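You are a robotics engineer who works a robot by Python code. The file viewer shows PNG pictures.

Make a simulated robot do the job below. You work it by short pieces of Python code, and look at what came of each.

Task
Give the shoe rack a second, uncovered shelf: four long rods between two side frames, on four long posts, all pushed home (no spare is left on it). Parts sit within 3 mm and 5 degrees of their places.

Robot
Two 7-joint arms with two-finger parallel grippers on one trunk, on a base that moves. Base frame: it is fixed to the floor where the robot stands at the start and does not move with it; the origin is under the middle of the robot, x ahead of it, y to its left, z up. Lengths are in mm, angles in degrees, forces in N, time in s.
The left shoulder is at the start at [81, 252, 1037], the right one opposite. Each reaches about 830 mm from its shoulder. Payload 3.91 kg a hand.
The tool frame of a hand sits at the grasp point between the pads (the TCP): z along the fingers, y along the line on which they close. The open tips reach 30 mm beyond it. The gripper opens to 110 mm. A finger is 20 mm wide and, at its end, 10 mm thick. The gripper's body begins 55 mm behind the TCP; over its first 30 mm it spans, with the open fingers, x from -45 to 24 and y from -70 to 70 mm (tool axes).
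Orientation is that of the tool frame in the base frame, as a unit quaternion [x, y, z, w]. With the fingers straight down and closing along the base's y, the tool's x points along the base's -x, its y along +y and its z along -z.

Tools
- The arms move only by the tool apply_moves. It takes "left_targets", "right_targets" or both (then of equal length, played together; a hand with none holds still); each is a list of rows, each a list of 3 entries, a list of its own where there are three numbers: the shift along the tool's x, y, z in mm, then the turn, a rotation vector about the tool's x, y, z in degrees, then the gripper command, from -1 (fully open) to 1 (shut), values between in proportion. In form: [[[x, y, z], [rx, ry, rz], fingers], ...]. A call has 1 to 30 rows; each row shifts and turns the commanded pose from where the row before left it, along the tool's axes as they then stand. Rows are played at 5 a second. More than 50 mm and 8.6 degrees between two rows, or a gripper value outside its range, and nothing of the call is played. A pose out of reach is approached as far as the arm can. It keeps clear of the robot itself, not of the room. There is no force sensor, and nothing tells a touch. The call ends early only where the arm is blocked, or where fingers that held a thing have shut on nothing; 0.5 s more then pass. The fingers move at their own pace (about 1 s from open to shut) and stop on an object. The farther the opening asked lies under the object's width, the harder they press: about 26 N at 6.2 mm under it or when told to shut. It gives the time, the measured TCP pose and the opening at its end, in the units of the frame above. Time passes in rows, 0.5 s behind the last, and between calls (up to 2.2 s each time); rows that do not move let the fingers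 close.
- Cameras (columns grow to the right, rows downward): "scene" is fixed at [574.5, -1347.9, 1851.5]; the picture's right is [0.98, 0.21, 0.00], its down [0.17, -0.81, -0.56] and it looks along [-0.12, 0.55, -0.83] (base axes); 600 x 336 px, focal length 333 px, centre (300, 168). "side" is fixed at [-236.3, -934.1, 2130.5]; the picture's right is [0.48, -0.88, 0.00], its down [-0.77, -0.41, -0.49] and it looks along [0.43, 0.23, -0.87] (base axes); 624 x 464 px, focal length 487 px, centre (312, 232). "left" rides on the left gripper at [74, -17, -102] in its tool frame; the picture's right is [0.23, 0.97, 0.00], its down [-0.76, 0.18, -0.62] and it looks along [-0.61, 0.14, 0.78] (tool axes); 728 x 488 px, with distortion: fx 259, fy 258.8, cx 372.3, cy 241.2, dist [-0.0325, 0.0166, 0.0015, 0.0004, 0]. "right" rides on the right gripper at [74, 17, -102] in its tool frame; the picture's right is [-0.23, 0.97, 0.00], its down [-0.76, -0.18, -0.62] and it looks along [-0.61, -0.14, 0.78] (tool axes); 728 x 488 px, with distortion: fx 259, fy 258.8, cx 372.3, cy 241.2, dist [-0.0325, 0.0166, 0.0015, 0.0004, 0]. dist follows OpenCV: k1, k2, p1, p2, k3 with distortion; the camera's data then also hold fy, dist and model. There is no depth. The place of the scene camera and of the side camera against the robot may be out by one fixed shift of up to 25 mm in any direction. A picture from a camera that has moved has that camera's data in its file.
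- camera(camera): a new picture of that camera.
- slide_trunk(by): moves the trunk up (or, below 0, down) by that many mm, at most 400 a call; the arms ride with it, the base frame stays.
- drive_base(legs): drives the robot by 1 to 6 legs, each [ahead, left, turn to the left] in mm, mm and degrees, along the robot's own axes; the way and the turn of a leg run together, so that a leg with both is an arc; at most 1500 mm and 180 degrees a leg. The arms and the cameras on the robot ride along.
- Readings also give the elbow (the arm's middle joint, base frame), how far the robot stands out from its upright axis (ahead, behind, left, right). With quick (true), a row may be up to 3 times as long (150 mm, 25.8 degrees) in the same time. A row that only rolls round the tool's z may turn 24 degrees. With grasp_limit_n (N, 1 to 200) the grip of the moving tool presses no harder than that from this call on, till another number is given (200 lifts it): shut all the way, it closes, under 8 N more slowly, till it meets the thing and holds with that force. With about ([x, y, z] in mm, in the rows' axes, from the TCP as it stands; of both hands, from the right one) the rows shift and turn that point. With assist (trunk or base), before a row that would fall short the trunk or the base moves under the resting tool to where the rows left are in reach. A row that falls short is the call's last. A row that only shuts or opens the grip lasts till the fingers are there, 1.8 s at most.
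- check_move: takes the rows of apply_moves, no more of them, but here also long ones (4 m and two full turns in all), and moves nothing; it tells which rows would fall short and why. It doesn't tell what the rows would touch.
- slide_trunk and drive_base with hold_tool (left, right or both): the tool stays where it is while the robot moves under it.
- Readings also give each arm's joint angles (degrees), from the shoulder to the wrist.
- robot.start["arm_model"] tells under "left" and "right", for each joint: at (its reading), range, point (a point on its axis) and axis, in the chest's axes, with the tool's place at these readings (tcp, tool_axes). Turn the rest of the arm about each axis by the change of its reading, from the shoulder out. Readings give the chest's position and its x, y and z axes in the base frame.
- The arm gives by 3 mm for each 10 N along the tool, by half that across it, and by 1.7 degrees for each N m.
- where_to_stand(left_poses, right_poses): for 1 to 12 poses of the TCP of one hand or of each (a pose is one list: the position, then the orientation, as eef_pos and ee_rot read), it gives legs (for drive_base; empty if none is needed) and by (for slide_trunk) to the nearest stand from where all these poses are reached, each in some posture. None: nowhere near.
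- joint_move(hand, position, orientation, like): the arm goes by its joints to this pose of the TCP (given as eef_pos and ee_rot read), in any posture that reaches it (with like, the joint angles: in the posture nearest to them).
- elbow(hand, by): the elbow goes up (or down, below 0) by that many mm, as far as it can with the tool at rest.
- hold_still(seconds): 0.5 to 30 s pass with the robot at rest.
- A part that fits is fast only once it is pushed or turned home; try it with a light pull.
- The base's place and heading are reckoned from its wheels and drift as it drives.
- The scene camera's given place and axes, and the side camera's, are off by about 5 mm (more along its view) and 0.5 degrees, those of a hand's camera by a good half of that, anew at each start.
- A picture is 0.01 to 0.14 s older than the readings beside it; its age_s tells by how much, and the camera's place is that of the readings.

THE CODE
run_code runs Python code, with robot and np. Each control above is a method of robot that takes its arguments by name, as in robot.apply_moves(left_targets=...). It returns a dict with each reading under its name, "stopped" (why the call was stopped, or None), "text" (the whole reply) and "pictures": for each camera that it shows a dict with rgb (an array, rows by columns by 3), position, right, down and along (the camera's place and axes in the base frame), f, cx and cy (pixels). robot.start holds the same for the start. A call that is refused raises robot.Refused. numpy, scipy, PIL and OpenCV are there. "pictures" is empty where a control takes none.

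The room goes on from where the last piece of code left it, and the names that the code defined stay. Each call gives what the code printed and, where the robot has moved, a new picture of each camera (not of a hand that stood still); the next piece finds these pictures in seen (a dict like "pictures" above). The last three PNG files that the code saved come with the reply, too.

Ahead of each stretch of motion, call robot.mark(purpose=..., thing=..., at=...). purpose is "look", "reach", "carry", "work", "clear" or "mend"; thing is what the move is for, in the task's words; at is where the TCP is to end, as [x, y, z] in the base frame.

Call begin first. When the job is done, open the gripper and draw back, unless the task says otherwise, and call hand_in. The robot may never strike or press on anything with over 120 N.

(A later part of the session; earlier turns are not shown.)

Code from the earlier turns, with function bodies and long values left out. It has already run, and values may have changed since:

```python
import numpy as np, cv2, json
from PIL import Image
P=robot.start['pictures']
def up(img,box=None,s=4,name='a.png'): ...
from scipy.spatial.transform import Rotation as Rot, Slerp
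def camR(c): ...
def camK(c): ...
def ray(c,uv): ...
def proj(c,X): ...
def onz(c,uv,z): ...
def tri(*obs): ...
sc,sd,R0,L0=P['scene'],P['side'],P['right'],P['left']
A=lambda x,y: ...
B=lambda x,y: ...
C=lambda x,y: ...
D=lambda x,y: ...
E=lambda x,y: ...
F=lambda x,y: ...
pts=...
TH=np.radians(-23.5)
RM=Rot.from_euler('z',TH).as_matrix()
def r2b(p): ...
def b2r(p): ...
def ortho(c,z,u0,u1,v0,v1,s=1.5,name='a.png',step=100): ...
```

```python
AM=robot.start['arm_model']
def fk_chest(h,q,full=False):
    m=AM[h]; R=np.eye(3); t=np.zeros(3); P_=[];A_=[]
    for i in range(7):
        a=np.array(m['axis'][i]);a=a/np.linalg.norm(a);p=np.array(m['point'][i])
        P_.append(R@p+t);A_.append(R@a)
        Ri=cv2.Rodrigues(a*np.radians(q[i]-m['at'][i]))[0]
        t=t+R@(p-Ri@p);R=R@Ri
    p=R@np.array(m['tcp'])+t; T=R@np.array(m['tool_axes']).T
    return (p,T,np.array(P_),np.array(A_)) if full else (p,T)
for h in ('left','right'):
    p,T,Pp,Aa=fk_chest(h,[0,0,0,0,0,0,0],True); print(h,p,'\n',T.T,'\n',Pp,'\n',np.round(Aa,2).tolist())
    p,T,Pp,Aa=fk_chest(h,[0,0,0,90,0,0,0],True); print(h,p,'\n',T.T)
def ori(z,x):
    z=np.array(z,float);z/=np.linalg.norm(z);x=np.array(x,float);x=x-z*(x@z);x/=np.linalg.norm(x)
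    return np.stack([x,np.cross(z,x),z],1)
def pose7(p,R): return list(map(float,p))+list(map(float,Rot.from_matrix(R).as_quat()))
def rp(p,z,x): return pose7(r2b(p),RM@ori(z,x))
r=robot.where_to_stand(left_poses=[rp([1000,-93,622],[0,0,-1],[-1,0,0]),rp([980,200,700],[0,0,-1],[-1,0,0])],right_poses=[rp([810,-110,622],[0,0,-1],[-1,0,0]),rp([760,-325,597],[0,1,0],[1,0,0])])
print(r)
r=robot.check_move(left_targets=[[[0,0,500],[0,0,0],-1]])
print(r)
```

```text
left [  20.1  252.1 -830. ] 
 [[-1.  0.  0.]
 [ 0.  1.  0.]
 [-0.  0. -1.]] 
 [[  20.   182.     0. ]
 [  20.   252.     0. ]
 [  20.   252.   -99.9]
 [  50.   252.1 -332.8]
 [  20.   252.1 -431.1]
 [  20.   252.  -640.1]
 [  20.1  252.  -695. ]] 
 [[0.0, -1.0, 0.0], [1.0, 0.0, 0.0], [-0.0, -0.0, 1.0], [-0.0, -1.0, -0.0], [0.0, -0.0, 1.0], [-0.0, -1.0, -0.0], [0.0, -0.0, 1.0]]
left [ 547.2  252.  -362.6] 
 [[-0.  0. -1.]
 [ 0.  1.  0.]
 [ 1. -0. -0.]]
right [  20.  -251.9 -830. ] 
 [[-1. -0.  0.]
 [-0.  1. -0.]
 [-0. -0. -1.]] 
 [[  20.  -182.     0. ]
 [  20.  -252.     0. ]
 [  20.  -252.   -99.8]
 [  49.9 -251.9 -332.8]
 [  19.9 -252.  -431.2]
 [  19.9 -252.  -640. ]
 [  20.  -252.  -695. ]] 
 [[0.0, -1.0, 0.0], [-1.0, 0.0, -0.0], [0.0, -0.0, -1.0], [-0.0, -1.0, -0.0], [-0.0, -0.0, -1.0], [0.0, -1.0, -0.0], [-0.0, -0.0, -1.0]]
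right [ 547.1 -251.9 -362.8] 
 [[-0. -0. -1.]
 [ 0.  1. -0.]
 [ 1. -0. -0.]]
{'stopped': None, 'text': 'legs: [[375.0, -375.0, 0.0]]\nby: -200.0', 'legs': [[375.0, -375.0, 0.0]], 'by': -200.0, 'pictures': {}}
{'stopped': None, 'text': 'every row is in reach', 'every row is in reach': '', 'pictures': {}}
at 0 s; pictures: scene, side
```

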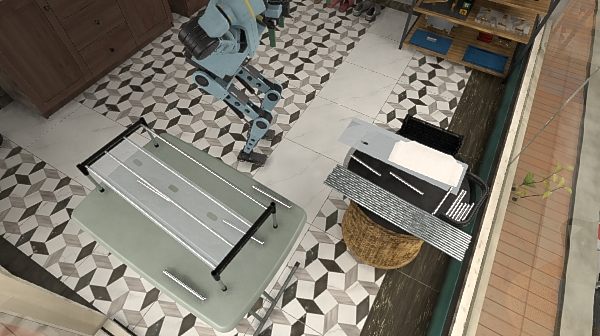

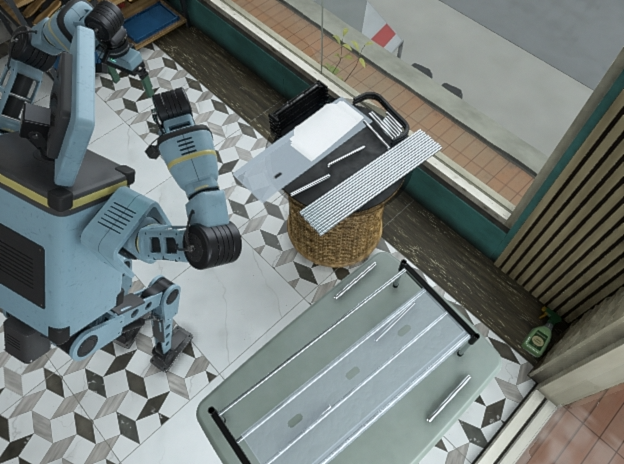

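```python
print('knee',tri((sc,A(1108,172)),(sd,(170,296))))
print('hip',tri((sc,(201,80)),(sd,(86,344))))
print('toe',tri((sc,A(1125,355)),(sd,(186,333))))
LIM=np.array(AM['left']['range'])
def _R(a,t):
    c,s=np.cos(t),np.sin(t)
    if a==0: return np.array([[1,0,0],[0,c,-s],[0,s,c]])
    if a==1: return np.array([[c,0,s],[0,1,0],[-s,0,c]])
    return np.array([[c,-s,0],[s,c,0],[0,0,1]])
T0=np.diag([-1.,1,-1])
def ik_all(h,p,T,n=72):
    """p,T in chest frame -> list of (q,elbow,swivel)"""
    sg=1 if h=='left' else -1
    S=np.array([20,252*sg,0.]); W=p-190*T[:,2]; d=W-S; L=np.linalg.norm(d)
    a=np.hypot(30,333);b=np.hypot(30,307)
    c=(L*L-a*a-b*b)/(2*a*b)
    if abs(c)>1: return []
    q4=np.arccos(c)+np.arctan2(30,333)+np.arctan2(30,307)
    e0=np.array([30,0,-333.]); w0=e0+_R(1,-q4)@np.array([-30,0,-307.])
    dn=d/L; wn=w0/np.linalg.norm(w0)
    ref=np.array([0,0,-1.]);ref=ref-dn*(ref@dn);ref/=np.linalg.norm(ref)
    en=e0-wn*(e0@wn);en/=np.linalg.norm(en)
    B0=np.stack([wn,en,np.cross(wn,en)],1)
    out=[]
    for ph in np.linspace(-np.pi,np.pi,n,endpoint=False):
        e=np.cos(ph)*ref+np.sin(ph)*sg*np.cross(dn,ref)
        R=np.stack([dn,e,np.cross(dn,e)],1)@B0.T
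        # R=Ry(-q1) Rx(sg q2) Rz(sg q3)
        for br in (0,1):
            b2=np.arcsin(np.clip(-R[1,2],-1,1)); b2=b2 if br==0 else (np.pi-b2+np.pi)%(2*np.pi)-np.pi
            cb=np.cos(b2); a1=np.arctan2(R[0,2]/cb,R[2,2]/cb); a3=np.arctan2(R[1,0]/cb,R[1,1]/cb)
            q3=np.degrees([-a1,sg*b2,sg*a3,q4])
            if (q3<LIM[:4,0]).any() or (q3>LIM[:4,1]).any(): continue
            M=(R@_R(1,-q4)).T@T@T0.T
            for s in (1,-1):
                b6=s*np.arccos(np.clip(M[2,2],-1,1)); a5=np.arctan2(s*M[1,2],s*M[0,2]); a7=np.arctan2(s*M[2,1],-s*M[2,0])
                q=np.r_[q3,np.degrees([sg*a5,-b6,sg*a7])]
                if (q<LIM[:,0]).any() or (q>LIM[:,1]).any(): continue
                out.append((q,S+R@e0,np.degrees(ph)))
    return out
ST=dict(robot.start)
def chest(st=None):
    st=st or ST; return np.array(st['chest position']),np.array(st['chest axes']).T
cp,cR=chest()
for h in('left','right'):
    p,T=fk_chest(h,ST[h+'_joint angles']); s=ik_all(h,p,Rot.from_matrix(T).as_matrix(),360)
    print(h,min(s,key=lambda x:np.abs(x[0]-ST[h+'_joint angles']).sum()), [round(x[2]) for x in s][::10])
def chest_room(u,v,hd,c=(63.9,1048.8,33.7)):
    Rz=_R(2,np.radians(hd)); return np.array([u,v,0])+Rz@np.array([c[0],0,c[1]]),Rz@_R(1,np.radians(c[2]))
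def show(h,p,T,ch,every=2):
    s=ik_all(h,ch[1].T@(np.array(p)-ch[0]),ch[1].T@T,36)
    print(h,p,'n',len(s))
    for q,e,ph in s:
        if -30<=ph<=130 and round(ph)%(10*every)==0: print('   ',round(ph),np.round(q),'elbow',np.round(ch[0]+ch[1]@e))
DOWN=ori([0,0,-1],[-1,0,0])
ch=chest_room(400,-150,0)
show('left',[982,-90,621],DOWN,ch); show('right',[790,-108,621],DOWN,ch)
ch=chest_room(400,-290,-90)
show('left',[711+18,-915+18,1000],ori([-1,-1,0],[0,0,-1]),ch); show('left',[711+18,-651+18,1000],ori([-1,-1,0],[0,0,-1]),ch)
show('left',[620,-980,797],ori([0,0,-1],[1,0,0]),ch);show('left',[650,-565,797],ori([0,0,-1],[1,0,0]),ch)
```

```text
knee (array([ 107. , -155.4,  446.4]), [5.5, 5.5])
hip (array([-188.5, -149.3,  707.6]), [5.4, 5.4])
toe (array([  83.1, -134.3,   52.1]), [1.7, 1.7])
left (array([153.6,   5.2, -72.4,  76.3, -63.3, 114.5, -98.2]), array([160.4, 253.8, 303.4]), np.float64(131.99999999999997)) [132, 137, 142, 147, 152, 157]
right (array([  36.5,  119.9,   45.6,  118.6,  -37.3,  109.5, -129.4]), array([ -73. , -530. ,  160.8]), np.float64(19.000000000000014)) [9, 14, 19, 24, 29, 34, 39, 44, 49, 54]
left [982, -90, 621] n 29
    0 [ 69. -18.  -7.  61. -11. -98.  15.] elbow [686.  -6. 797.]
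    20 [ 71.  -9. -24.  61.   8. -98.  25.] elbow [702.  38. 795.]
    40 [ 77.  -1. -41.  61.  26. -95.  35.] elbow [723.  78. 809.]
    40 [  77.   -1.  -41.   61. -154.   95. -145.] elbow [723.  78. 809.]
    60 [ 84.   6. -59.  61.  44. -89.  44.] elbow [747. 108. 836.]
    60 [  84.    6.  -59.   61. -136.   89. -136.] elbow [747. 108. 836.]
    80 [ 93.   9. -77.  61.  60. -81.  51.] elbow [770. 126. 873.]
    80 [  93.    9.  -77.   61. -120.   81. -129.] elbow [770. 126. 873.]
    100 [103.  10. -97.  61.  76. -71.  55.] elbow [791. 128. 915.]
    100 [ 103.   10.  -97.   61. -104.   71. -125.] elbow [791. 128. 915.]
    120 [ 112.    7. -115.   61.   93.  -61.   56.] elbow [805. 115. 958.]
    120 [ 112.    7. -115.   61.  -87.   61. -124.] elbow [805. 115. 958.]
right [790, -108, 621] n 29
    20 [  45.  -13.  -41.   93.   -2. -111.   42.] elbow [ 568. -306.  730.]
    40 [  56.   -4.  -53.   93.   16. -109.   57.] elbow [ 622. -356.  738.]
    40 [  56.   -4.  -53.   93. -164.  109. -123.] elbow [ 622. -356.  738.]
    60 [  68.    3.  -68.   93.   33. -103.   72.] elbow [ 678. -392.  768.]
    60 [  68.    3.  -68.   93. -147.  103. -108.] elbow [ 678. -392.  768.]
    80 [ 82.   7. -83.  93.  48. -93.  83.] elbow [ 731. -411.  816.]
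    80 [  82.    7.  -83.   93. -132.   93.  -97.] elbow [ 731. -411.  816.]
    100 [ 96.   6. -99.  93.  61. -81.  92.] elbow [ 773. -409.  876.]
    100 [  96.    6.  -99.   93. -119.   81.  -88.] elbow [ 773. -409.  876.]
    120 [ 109.    2. -115.   93.   72.  -67.   98.] elbow [ 800. -388.  941.]
    120 [ 109.    2. -115.   93. -108.   67.  -82.] elbow [ 800. -388.  941.]
left [729, -897, 1000] n 51
    -20 [ 68.  14.  25. 103.  75. -82. -40.] elbow [ 746. -572.  788.]
    -20 [  68.   14.   25.  103. -105.   82.  140.] elbow [ 746. -572.  788.]
    0 [ 62.  28.  14. 103.  87. -66. -38.] elbow [ 816. -535.  797.]
    0 [ 62.  28.  14. 103. -93.  66. 142.] elbow [ 816. -535.  797.]
    20 [ 60.  43.   2. 103.  99. -50. -39.] elbow [ 881. -504.  833.]
    20 [ 60.  43.   2. 103. -81.  50. 141.] elbow [ 881. -504.  833.]
    40 [ 62.  58. -13. 103. 116. -34. -46.] elbow [ 931. -482.  892.]
    40 [ 62.  58. -13. 103. -64.  34. 134.] elbow [ 931. -482.  892.]
    60 [ 78.  72. -40. 103. 149. -22. -69.] elbow [ 962. -472.  965.]
    60 [ 78.  72. -40. 103. -31.  22. 111.] elbow [ 962. -472.  965.]
    80 [ 132.   77. -106.  103. -157.  -21. -114.] elbow [ 969. -476. 1045.]
    80 [ 132.   77. -106.  103.   23.   21.   66.] elbow [ 969. -476. 1045.]
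    80 [ -48.  103.   74.  103. -157.  -21. -114.] elbow [ 969. -476. 1045.]
    80 [-48. 103.  74. 103.  23.  21.  66.] elbow [ 969. -476. 1045.]
    100 [ -12.  114.   26.  103. -120.  -32. -142.] elbow [ 952. -493. 1121.]
    100 [-12. 114.  26. 103.  60.  32.  38.] elbow [ 952. -493. 1121.]
    120 [  -4.  128.    6.  103. -101.  -47. -151.] elbow [ 912. -521. 1185.]
    120 [ -4. 128.   6. 103.  79.  47.  29.] elbow [ 912. -521. 1185.]
left [729, -633, 1000] n 0
left [620, -980, 797] n 45
    -20 [  98.  -11.   19.   46.  -23. -108.  -96.] elbow [ 599. -679.  921.]
    -20 [ 98. -11.  19.  46. 157. 108.  84.] elbow [ 599. -679.  921.]
    0 [  97.   -3.    0.   46.   -2. -109.  -88.] elbow [ 632. -681.  914.]
    20 [  98.    4.  -18.   46.   19. -108.  -79.] elbow [ 666. -683.  919.]
    20 [  98.    4.  -18.   46. -161.  108.  101.] elbow [ 666. -683.  919.]
    40 [ 101.   11.  -37.   46.   39. -104.  -72.] elbow [ 696. -686.  935.]
    40 [ 101.   11.  -37.   46. -141.  104.  108.] elbow [ 696. -686.  935.]
    60 [107.  16. -57.  46.  59. -98. -67.] elbow [ 718. -689.  960.]
    60 [ 107.   16.  -57.   46. -121.   98.  113.] elbow [ 718. -689.  960.]
    80 [114.  19. -78.  46.  77. -90. -64.] elbow [ 731. -692.  991.]
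    80 [ 114.   19.  -78.   46. -103.   90.  116.] elbow [ 731. -692.  991.]
    100 [122.  19. -99.  46.  95. -82. -63.] elbow [ 732. -695. 1025.]
    100 [122.  19. -99.  46. -85.  82. 117.] elbow [ 732. -695. 1025.]
    120 [ 130.   16. -120.   46.  114.  -75.  -65.] elbow [ 721. -697. 1057.]
    120 [ 130.   16. -120.   46.  -66.   75.  115.] elbow [ 721. -697. 1057.]
left [650, -565, 797] n 0
at 0 s; pictures: none, as the robot has not moved
```

```python
LOG=[]
def upd(r,tag=''):
    global ST
    for k,v in r.items():
        if k not in('pictures',): ST[k]=v
    LOG.append((tag,dict(ST),r.get('pictures',{})))
    if r.get('stopped'): print('STOPPED:',r['stopped'])
    return r
def base_room():
    x,y,h=ST['robot x, y, heading']; p=b2r([x,y,0]); return p[0],p[1],h+23.5
def leg_to(u,v,hd,frm=None):
    u0,v0,h0=frm or base_room(); t=np.radians(hd-h0)
    d=(_R(2,-np.radians(h0))@np.array([u-u0,v-v0,0]))[:2]
    if abs(t)>1e-4:
        V=np.array([[np.sin(t),-(1-np.cos(t))],[1-np.cos(t),np.sin(t)]])/t; d=np.linalg.solve(V,d)
    return [float(d[0]),float(d[1]),float(hd-h0)]
def tcp(h,st=None):
    st=st or ST
    return b2r(st[h+'_eef_pos']),RM.T@Rot.from_quat(st[h+'_ee_rot']).as_matrix()
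def mark(purpose,thing,at): robot.mark(purpose=purpose,thing=thing,at=[float(round(x,1)) for x in r2b(at)])
def status():
    print('t',ST['clock'],'base',np.round(base_room(),1),'trunk',ST['trunk travel left (down, up)'],'out',ST['stands out'])
    for h in('left','right'):
        p,T=tcp(h); print(h,p,'z',np.round(T[:,2],3).tolist(),'x',np.round(T[:,0],3).tolist(),'gap',ST[h+'_finger_gap'],'q',np.round(ST[h+'_joint angles']),'elb',np.round(b2r(ST[h+'_elbow'])))
mark('reach','long posts',[811,-143,1160])
lg=leg_to(380,-130,0);print(lg)
r=upd(robot.drive_base(legs=[lg]),'drive1');print(r['text']);status()
```

```text
[347.0802520370359, -205.2374457416813, -23.6]
clock: 2.9
left_eef_pos: [677.8, -464.9, 1161.1]
left_ee_rot: [0.212, 0.977, -0.002, -0.001]
left_finger_gap: 109.6
left_joint angles: [152.9, 5.1, -71.3, 76.3, -64.1, 115.2, -97.8]
left_elbow: [732.9, -195.9, 1205.7]
right_eef_pos: [416.6, -685.7, 1156.9]
right_ee_rot: [0.213, 0.977, 0.0, 0.0]
right_finger_gap: 110.2
right_joint angles: [36.7, 119.9, 45.4, 118.6, -37.3, 109.5, -129.5]
right_elbow: [152.7, -789.8, 1219.9]
trunk travel left (down, up): [-298.0, 216.0]
robot x, y, heading: [292.9, -274.7, -24.5]
stands out: [481.0, 316.0, 325.0, 609.0]
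chest position: [349.8, -298.3, 1047.1]
chest axes: [[0.7565, -0.3456, -0.5552], [0.4156, 0.9095, 0.0002], [0.5049, -0.2309, 0.8317]]
t 2.9 base [ 378.1 -135.1   -1. ] trunk [-298.0, 216.0] out [481.0, 316.0, 325.0, 609.0]
left [ 807.  -156.1 1161.1] z [-0.001, -0.004, -1.0] x [-1.0, 0.017, 0.001] gap 109.6 q [153.   5. -71.  76. -64. 115. -98.] elb [ 750.  113. 1206.]
right [ 655.5 -462.7 1156.9] z [0.0, 0.0, -1.0] x [-1.0, 0.019, 0.0] gap 110.2 q [  37.  120.   45.  119.  -37.  110. -130.] elb [ 455. -663. 1220.]
at 3 s; pictures: scene, right, left, side
```

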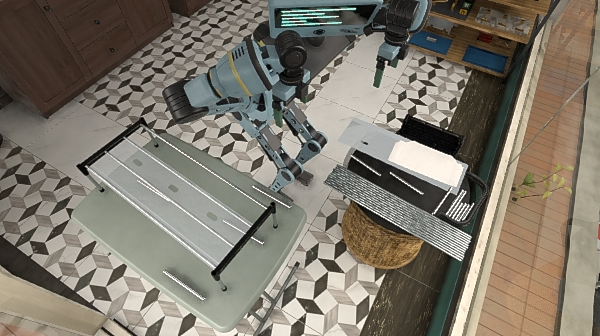

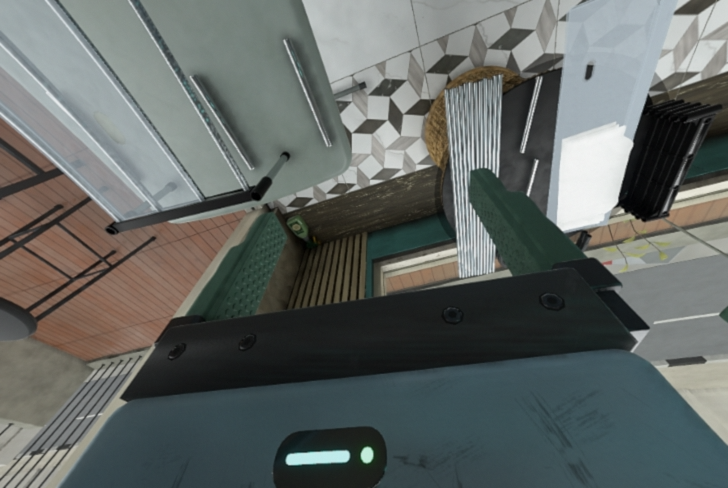

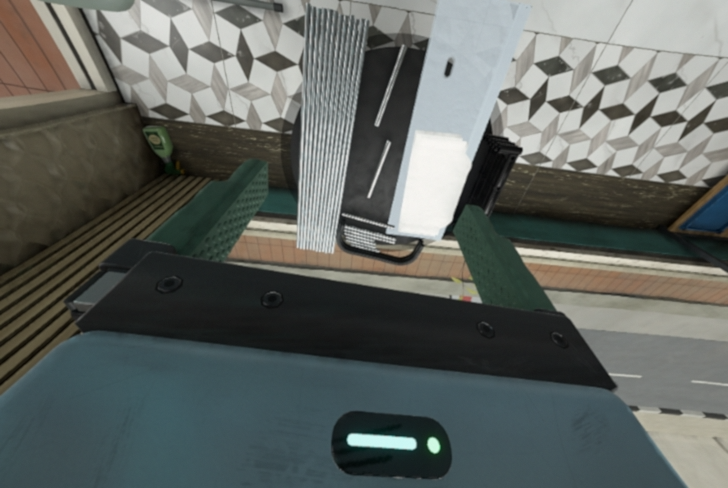

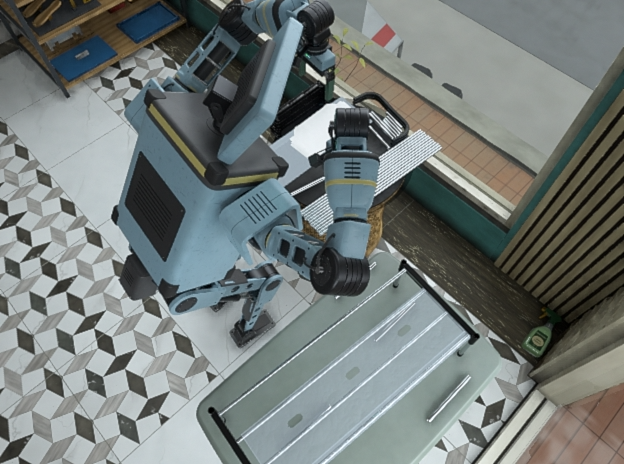

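```python
def rc(c):
    "camera in room frame"
    c=dict(c)
    for k in('position','right','down','along'): c[k]=b2r(c[k])
    return c
V={}
def keep(tag):
    V[tag]={k:rc(v) for k,v in seen.items()}; V[tag]['st']=dict(ST)
V['0']={k:rc(v) for k,v in P.items()};V['0']['st']=dict(robot.start)
keep('1')
def ch_now():
    c,R=chest(); return b2r(c),RM.T@R
def jm(h,p,T,like=None):
    q=pose7(r2b(p),RM@T); kw={} if like is None else dict(like=[float(x) for x in like])
    return upd(robot.joint_move(hand=h,position=q[:3],orientation=q[3:],**kw),'jm')
show('left',[910,70,800],DOWN,ch_now())
mark('reach','long post',[910,70,800])
r=jm('left',[910,70,800],DOWN,[90,20,-70,90,50,-95,50]);status()
```

```text
left [910, 70, 800] n 26
    60 [  89.   34.  -49.  101.   64. -112.   52.] elbow [711. 282. 888.]
    60 [  89.   34.  -49.  101. -116.  112. -128.] elbow [711. 282. 888.]
    80 [105.  42. -73. 101.  77. -97.  58.] elbow [722. 312. 960.]
    80 [ 105.   42.  -73.  101. -103.   97. -122.] elbow [722. 312. 960.]
    100 [ 125.   43. -100.  101.   89.  -81.   59.] elbow [ 730.  316. 1038.]
    100 [ 125.   43. -100.  101.  -91.   81. -121.] elbow [ 730.  316. 1038.]
    100 [-55. 137.  80. 101.  89. -81.  59.] elbow [ 730.  316. 1038.]
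    100 [ -55.  137.   80.  101.  -91.   81. -121.] elbow [ 730.  316. 1038.]
    120 [ 143.   37. -125.  101.  102.  -65.   58.] elbow [ 735.  292. 1113.]
    120 [ 143.   37. -125.  101.  -78.   65. -122.] elbow [ 735.  292. 1113.]
    120 [-37. 143.  55. 101. 102. -65.  58.] elbow [ 735.  292. 1113.]
    120 [ -37.  143.   55.  101.  -78.   65. -122.] elbow [ 735.  292. 1113.]
t 9.2 base [ 378.3 -135.3   -1. ] trunk [-298.0, 216.0] out [583.0, 316.0, 522.0, 609.0]
left [910.   69.5 800.6] z [-0.002, -0.002, -1.0] x [-1.0, 0.001, 0.002] gap 109.6 q [  99.   40.  -64.  101.   73. -102.   56.] elb [719. 305. 935.]
right [ 655.4 -462.7 1157.1] z [0.0, 0.0, -1.0] x [-1.0, 0.019, 0.0] gap 110.2 q [  37.  120.   45.  118.  -37.  110. -130.] elb [ 455. -663. 1220.]
at 9 s; pictures: scene, left, side
```

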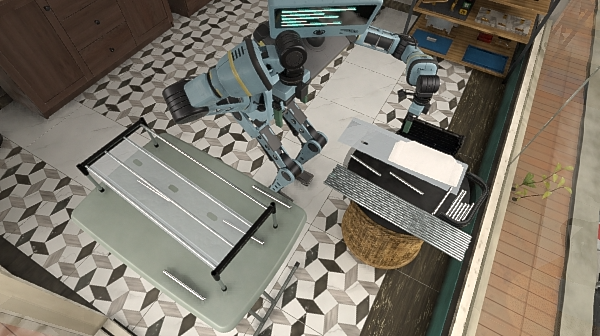

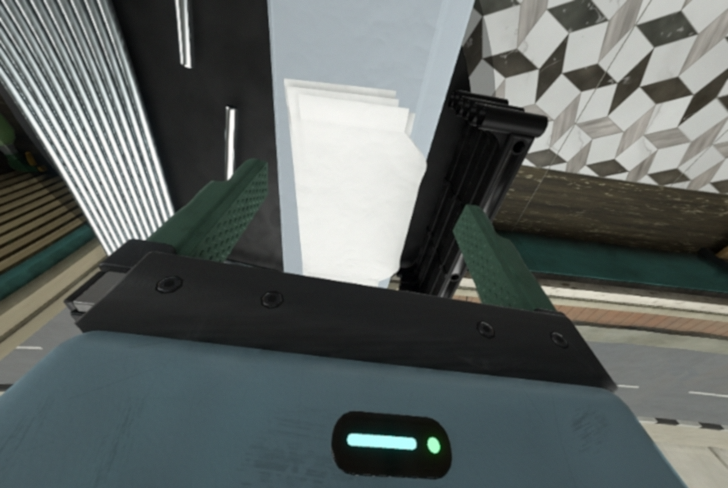

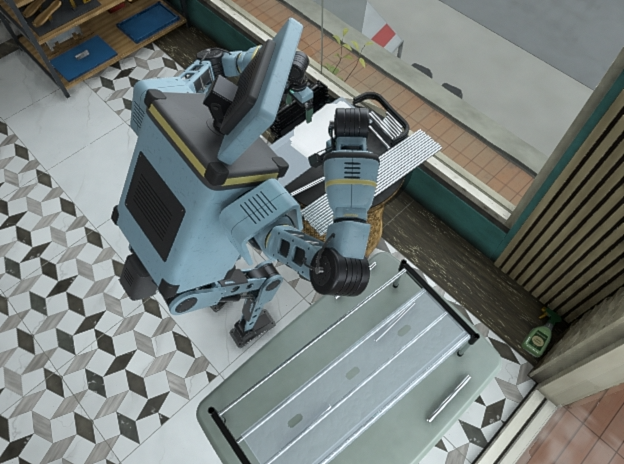

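```python
keep('2')
def zoom(c,box,s=6,name='a.png',g=1.0,marks=None,lines=None,ticks=10):
    img=c['rgb'] if isinstance(c,dict) else c
    x0,y0,x1,y1=box
    im=(255*(img/255.)**g).astype(np.uint8)
    M=np.array([[s,0,(0.5-x0)*s-0.5],[0,s,(0.5-y0)*s-0.5]],float)
    im=cv2.warpAffine(im,M,(int((x1-x0)*s),int((y1-y0)*s)),flags=cv2.INTER_CUBIC)
    if ticks:
        for x in range(int(np.ceil(x0/ticks))*ticks,int(x1),ticks):
            X=int((x-x0)*s);cv2.line(im,(X,0),(X,6),(255,0,0),1);cv2.putText(im,str(x),(X-12,18),0,.4,(255,0,0),1)
        for y in range(int(np.ceil(y0/ticks))*ticks,int(y1),ticks):
            Y=int((y-y0)*s);cv2.line(im,(0,Y),(6,Y),(255,0,0),1);cv2.putText(im,str(y),(8,Y+4),0,.4,(255,0,0),1)
    f=lambda p:(int(round(((p[0]-x0)*s-.5)*16)),int(round(((p[1]-y0)*s-.5)*16)))
    for p in (marks if marks is not None else []): cv2.circle(im,f(p),40,(255,0,255),-1,cv2.LINE_AA,4)
    for l in (lines or []):
        for a,b in zip(l[:-1],l[1:]):
            if np.abs(np.r_[a,b]).max()<5000: cv2.line(im,f(a),f(b),(255,60,0),1,cv2.LINE_AA,4)
    if name: Image.fromarray(im).save(name)
    return im
zoom(V['2']['left'],(390,70,570,310),6,'a.png',0.5)
zoom(V['1']['right'],(90,20,360,250),5,'b.png',0.7)
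zoom(V['1']['right'],(600,80,728,240),8,'c.png',0.5)
```

```text
at 9 s; pictures: a.png, b.png, c.png
```

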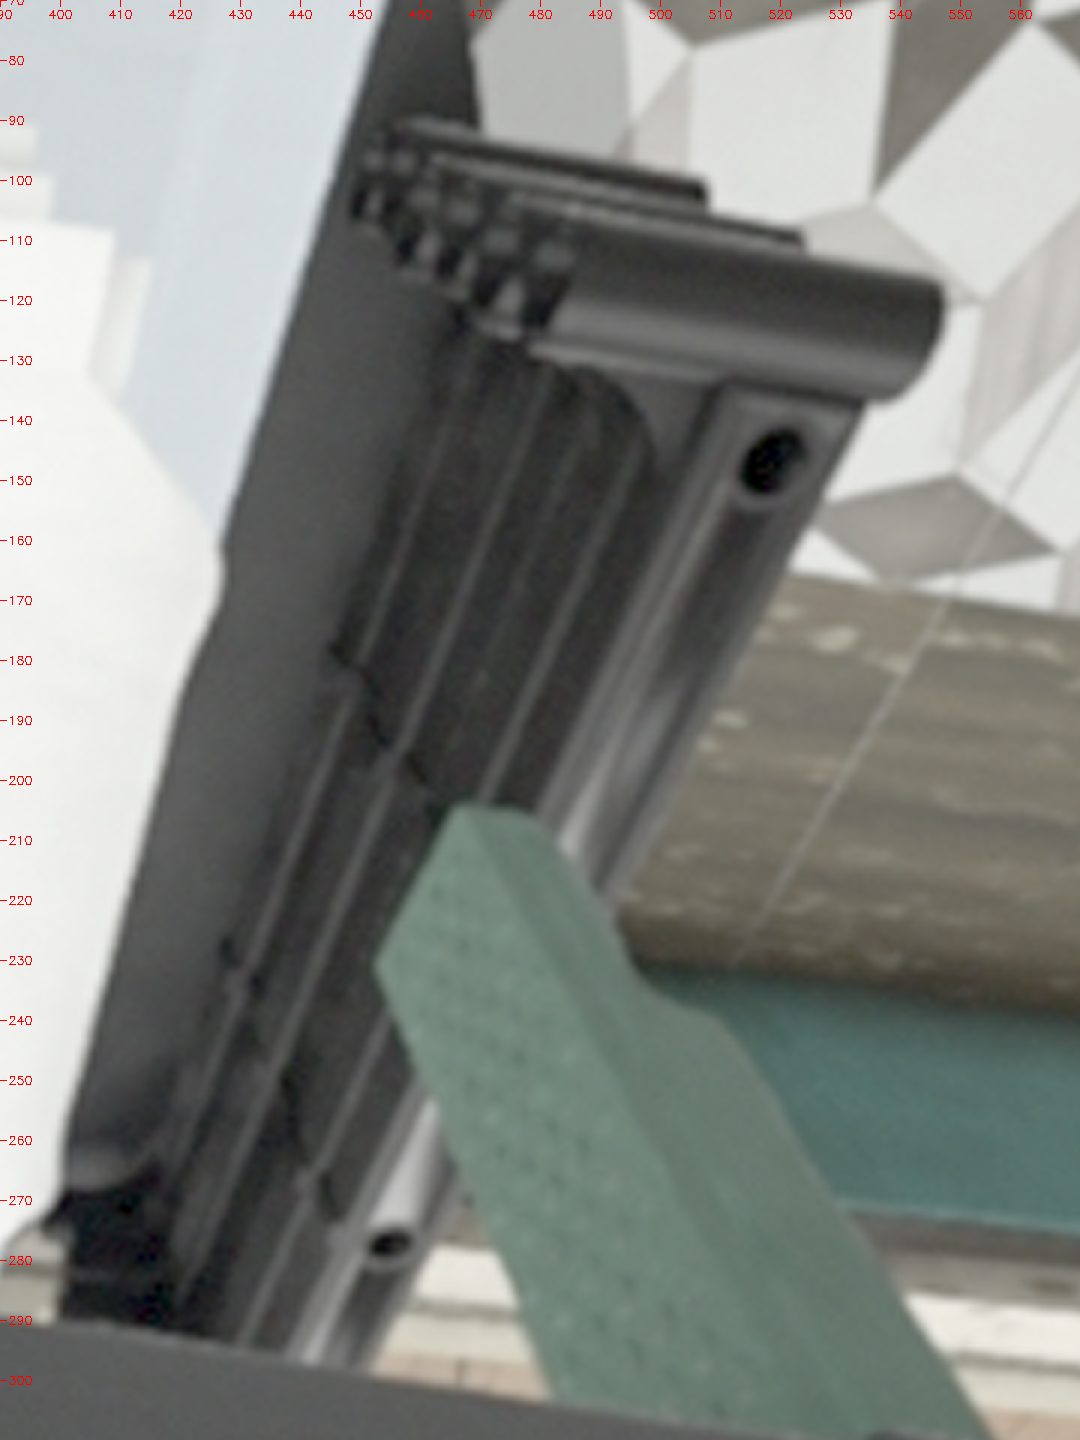

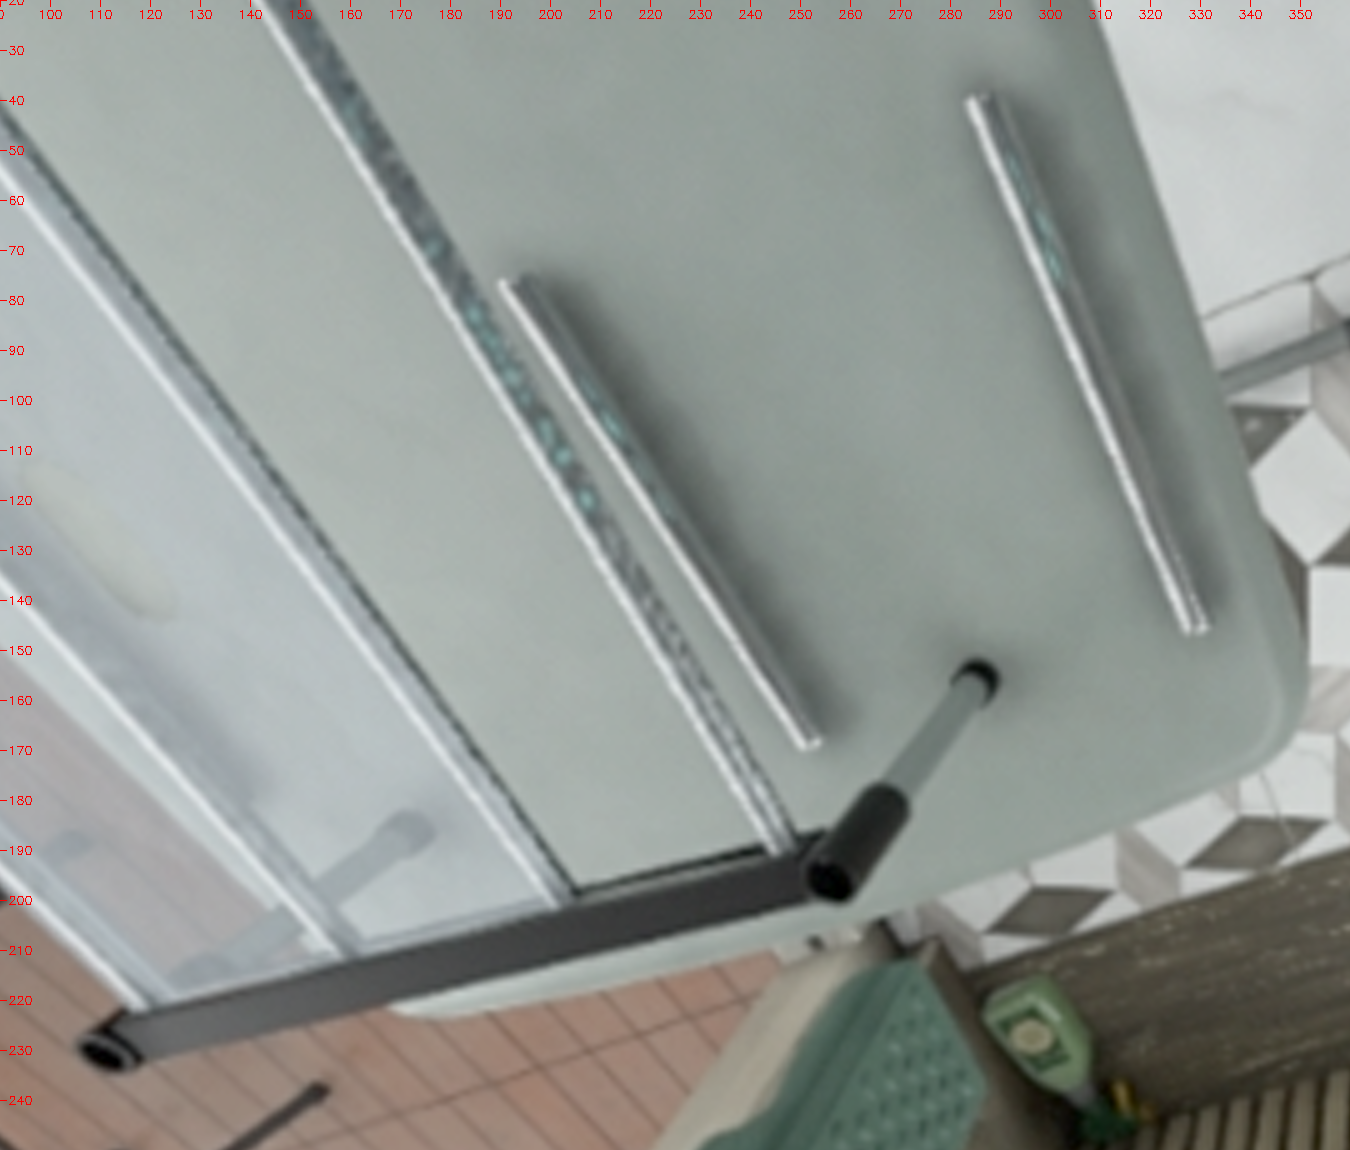

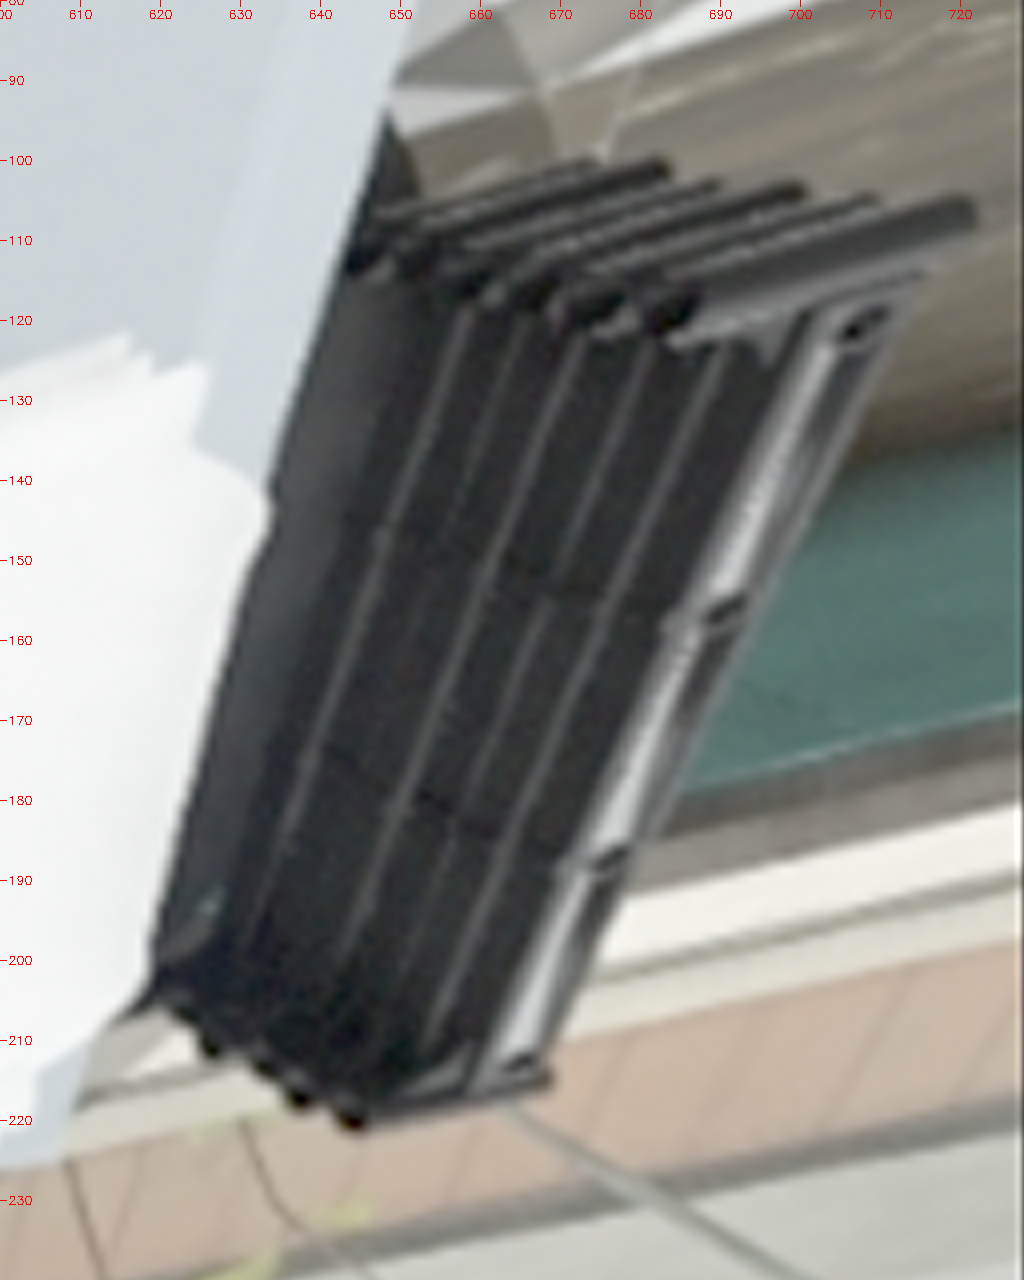

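```python
def cam_in_tool(tag,h):
    c=V[tag][h];p,T=tcp(h,V[tag]['st']); d=dict(c)
    d['position']=T.T@(c['position']-p)
    for k in('right','down','along'): d[k]=T.T@c[k]
    return d
ims=[]
for tag,h in(('0','left'),('1','left'),('2','left'),('0','right'),('1','right')):
    c=cam_in_tool(tag,h);print(h,np.round(c['position'],2).tolist(),np.round(camR(c),4).tolist())
for tag,h,boxes in(('0','left',[(225,145,295,215),(435,190,505,260)]),('0','right',[(240,195,310,265),(450,155,520,225)])):
    c=cam_in_tool(tag,h);g=V[tag]['st'][h+'_finger_gap']/2
    L=[proj(c,[[10,s*g,-20],[10,s*g,30],[-10,s*g,30],[-10,s*g,-20]]) for s in(1,-1)]
    ims.append(np.hstack([zoom(c,b,10,None,0.7,lines=L) for b in boxes]))
Image.fromarray(np.vstack(ims)).save('a.png')
zoom(V['1']['left'],(290,0,440,260),5,'b.png',0.8)
zoom(V['2']['left'],(90,0,290,200),6,'c.png',0.8)
```

```text
left [72.61, -17.2, -103.55] [[0.2276, 0.9738, 0.0004], [-0.7598, 0.1778, -0.6254], [-0.6091, 0.142, 0.7803]]
left [73.91, -16.47, -102.05] [[0.227, 0.9739, -0.0022], [-0.7601, 0.1757, -0.6256], [-0.6089, 0.1437, 0.7801]]
left [73.35, -17.51, -101.85] [[0.2293, 0.9733, -0.0023], [-0.7622, 0.1781, -0.6223], [-0.6052, 0.1445, 0.7828]]
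right [72.5, 16.2, -103.2] [[-0.2274, 0.9738, -0.0004], [-0.7606, -0.1778, -0.6245], [-0.6081, -0.1417, 0.7811]]
right [74.76, 16.04, -102.9] [[-0.2275, 0.9739, 0.0005], [-0.7616, -0.1776, -0.6231], [-0.6067, -0.1422, 0.7821]]
at 9 s; pictures: a.png, b.png, c.png
```

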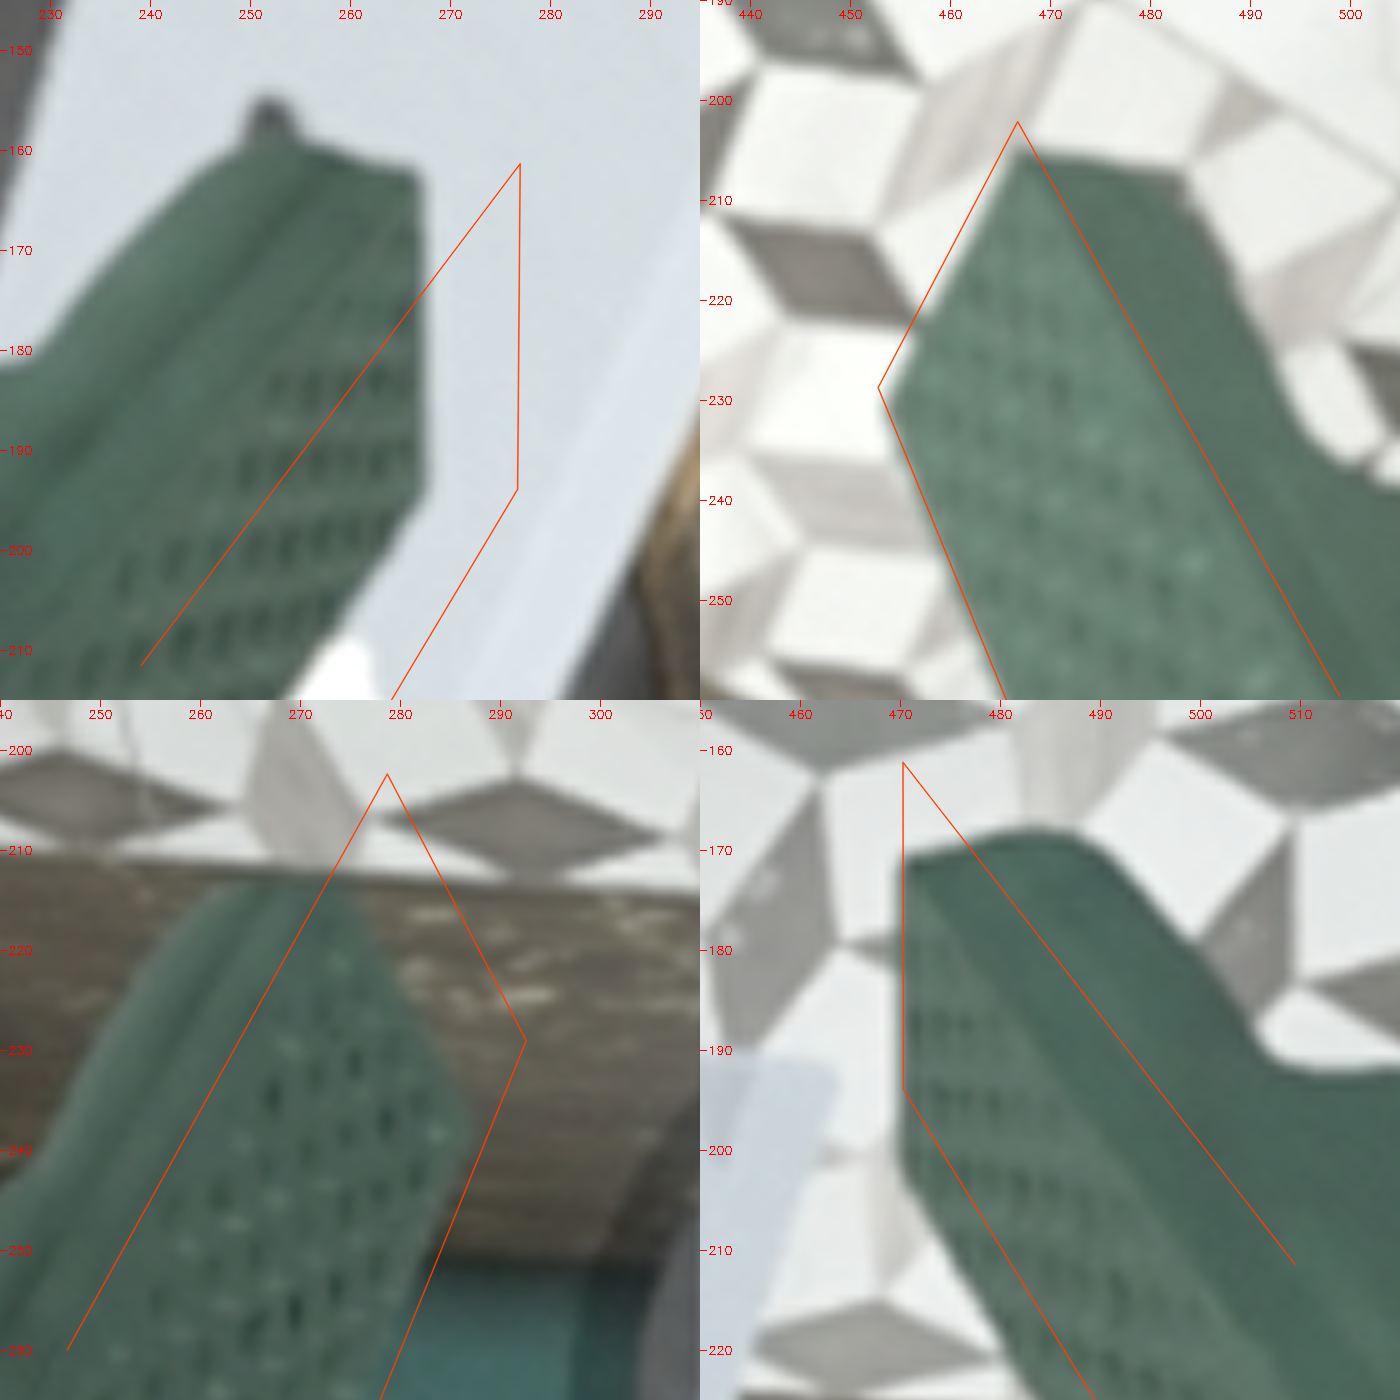

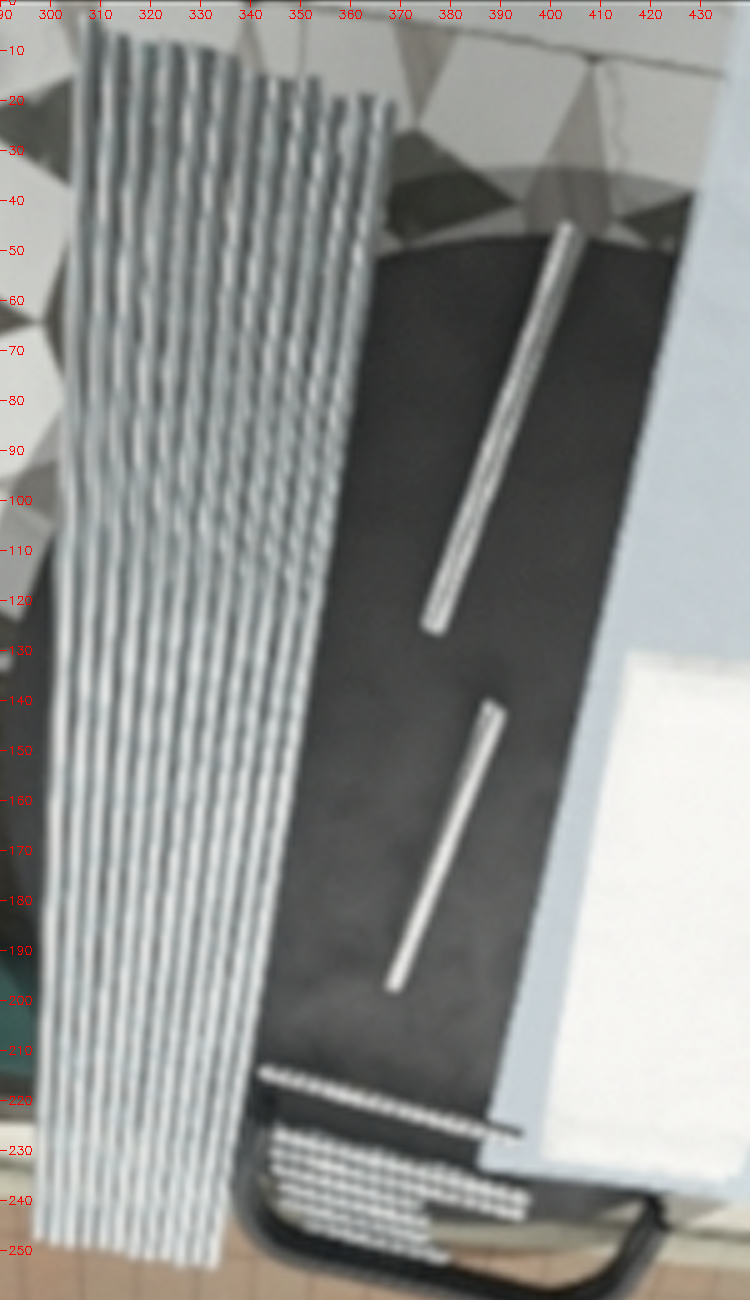

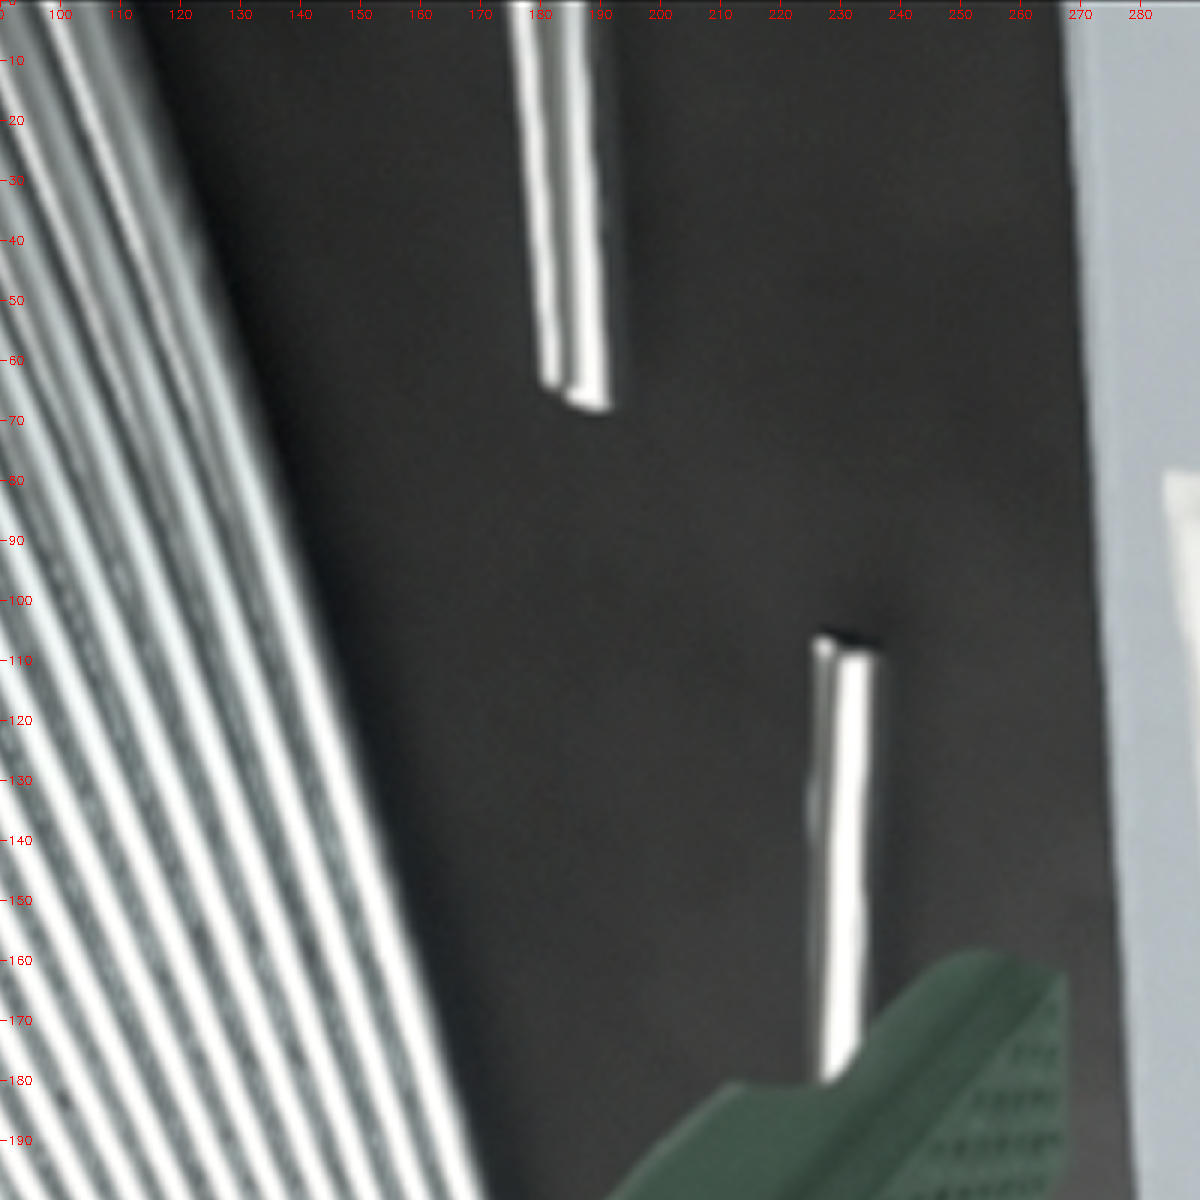

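```python
L1,L2,L0r=V['1']['left'],V['2']['left'],V['0']['left']
print('kp1 b',*tri((L1,(376.6,126.2)),(L2,(186.8,66))))
print('kp2 a',*tri((L1,(388.8,141)),(L2,(231.5,106.5))))
print('paper',*tri((L1,(415.3,130.3)),(L2,(284,78.3))))
CMD={h:tcp(h) for h in('left','right')}
CMD['left']=(np.array([910,70,800.]),DOWN)
GR={'left':-1.,'right':-1.}
def gval(mm): return float(np.clip(1-2*mm/110,-1,1))
def rv(Ta,Tb): return np.degrees(Rot.from_matrix(Ta.T@Tb).as_rotvec())
def dense(p0,T0_,wps,blend=0.5):
    "smooth path through waypoints (p,T): dense list"
    ps=[np.array(p0,float)]+[np.array(w[0],float) for w in wps]; Ts=[T0_]+[w[1] for w in wps]
    cost=[max(np.linalg.norm(ps[i+1]-ps[i])/45,np.linalg.norm(rv(Ts[i],Ts[i+1]))/8,1e-3) for i in range(len(wps))]
    s=np.r_[0,np.cumsum(cost)]; ss=np.linspace(0,s[-1],400)
    Pn=np.stack([np.interp(ss,s,np.array(ps)[:,k]) for k in range(3)],1)
    for i in range(1,len(ps)-1):
        r=blend*min(cost[i-1],cost[i])
        if r<=0: continue
        a=np.array([np.interp(s[i]-r,s,np.array(ps)[:,k]) for k in range(3)]);b=np.array([np.interp(s[i]+r,s,np.array(ps)[:,k]) for k in range(3)])
        m=np.abs(ss-s[i])<r;t=((ss[m]-s[i]+r)/(2*r))[:,None];Pn[m]=(1-t)**2*a+2*t*(1-t)*ps[i]+t*t*b
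    return ss,Pn,Slerp(s,Rot.from_matrix(np.array(Ts)))
def path(h,wps,n=None,speed=1.0,blend=0.5,frm=None):
    p0,T_=frm or CMD[h]; ss,Pn,sl=dense(p0,T_,wps,blend)
    if n is None: n=int(np.ceil(ss[-1]/speed+ (1.0 if ss[-1]/speed>1 else 0)))
    w=np.ones(n)
    if n>2: w[0]=w[-1]=0.5
    t=np.minimum(np.cumsum(w)/w.sum()*ss[-1],ss[-1])
    return [(np.array([np.interp(x,ss,Pn[:,k]) for k in range(3)]),sl(x).as_matrix()) for x in t]
def torows(h,poses,g=None):
    p,T=CMD[h];rows=[]
    for i,(p1,T1) in enumerate(poses):
        gi=GR[h] if g is None else (g[i] if hasattr(g,'__len__') else g)
        rows.append([[float(x) for x in T.T@(p1-p)],[float(x) for x in rv(T,T1)],float(gi)]);p,T=p1,T1
    return rows
def play(left=None,right=None,gl=None,gr=None,check=False,quiet=False,**kw):
    ps={h:v for h,v in(('left',left),('right',right)) if v is not None}
    n=max(len(v) for v in ps.values())
    ps={h:list(v)+[v[-1]]*(n-len(v)) for h,v in ps.items()}
    rows={h:torows(h,v,gl if h=='left' else gr) for h,v in ps.items()}
    if check:
        k=int(np.ceil(n/30)); idx=list(range(n-1,-1,-k))[::-1]
        t=robot.check_move(**{h+'_targets':torows(h,[v[i] for i in idx]) for h,v in ps.items()})['text'];print(t);return t
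    for i in range(0,n,30):
        r=upd(robot.apply_moves(**{h+'_targets':v[i:i+30] for h,v in rows.items()},**kw),'mv')
        j=min(i+30,n)-1
        for h in ps: CMD[h]=ps[h][j];GR[h]=rows[h][j][2]
        if r['stopped'] or 'short' in r['text']:
            print(r['text']);break
    if not quiet:
        for h in ps: err(h)
    return r
def err(h):
    p,T=tcp(h);print(h,'t',ST['clock'],'at',p,'err',p-CMD[h][0],'rot',np.round(CMD[h][1]@rv(CMD[h][1],T),2).tolist(),'gap',ST[h+'_finger_gap'],'q',np.round(ST[h+'_joint angles']),'elb',np.round(b2r(ST[h+'_elbow'])))
def keepr(tag,r):
    V[tag]={k:rc(v) for k,v in r['pictures'].items()}; V[tag]['st']=dict(ST)
a=onz(L1,(388.8,141),600);b=onz(L1,(368.5,197.5),600);print(a,b,np.linalg.norm(b-a))
a1=onz(L1,(404.5,45),600);b1=onz(L1,(376.6,126.2),600);print(a1,b1,np.linalg.norm(b1-a1))
d2=(b-a)/np.linalg.norm(b-a);T2=ori([0,0,-1],-d2);p=a+d2*25+[0,0,85]
mark('reach','long post',p)
r=play(left=path('left',[(p,T2)]),gl=gval(36));print(r['pictures'].keys())
```

```text
kp1 b [ 899.8 -125.1  591.8] [0.6, 0.6]
kp2 a [929.7 -86.4 587.8] [0.5, 0.5]
paper [888.8 -29.1 592.2] [0.7, 0.7]
[926.6 -87.9 600. ] [1095.1 -105.4  600. ] 169.31767617689982
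[ 730.2 -104.8  600. ] [ 898.4 -125.7  600. ] 169.57864755422187
left t 10.8 at [951.4 -89.7 685.8] err [-0.1  0.8  0.8] rot [0.13, -0.1, 0.23] gap 35.7 q [ 96.  12. -74.  71.  61. -90.  51.] elb [759. 151. 890.]
dict_keys([])
at 11 s; pictures: scene, left, side
```

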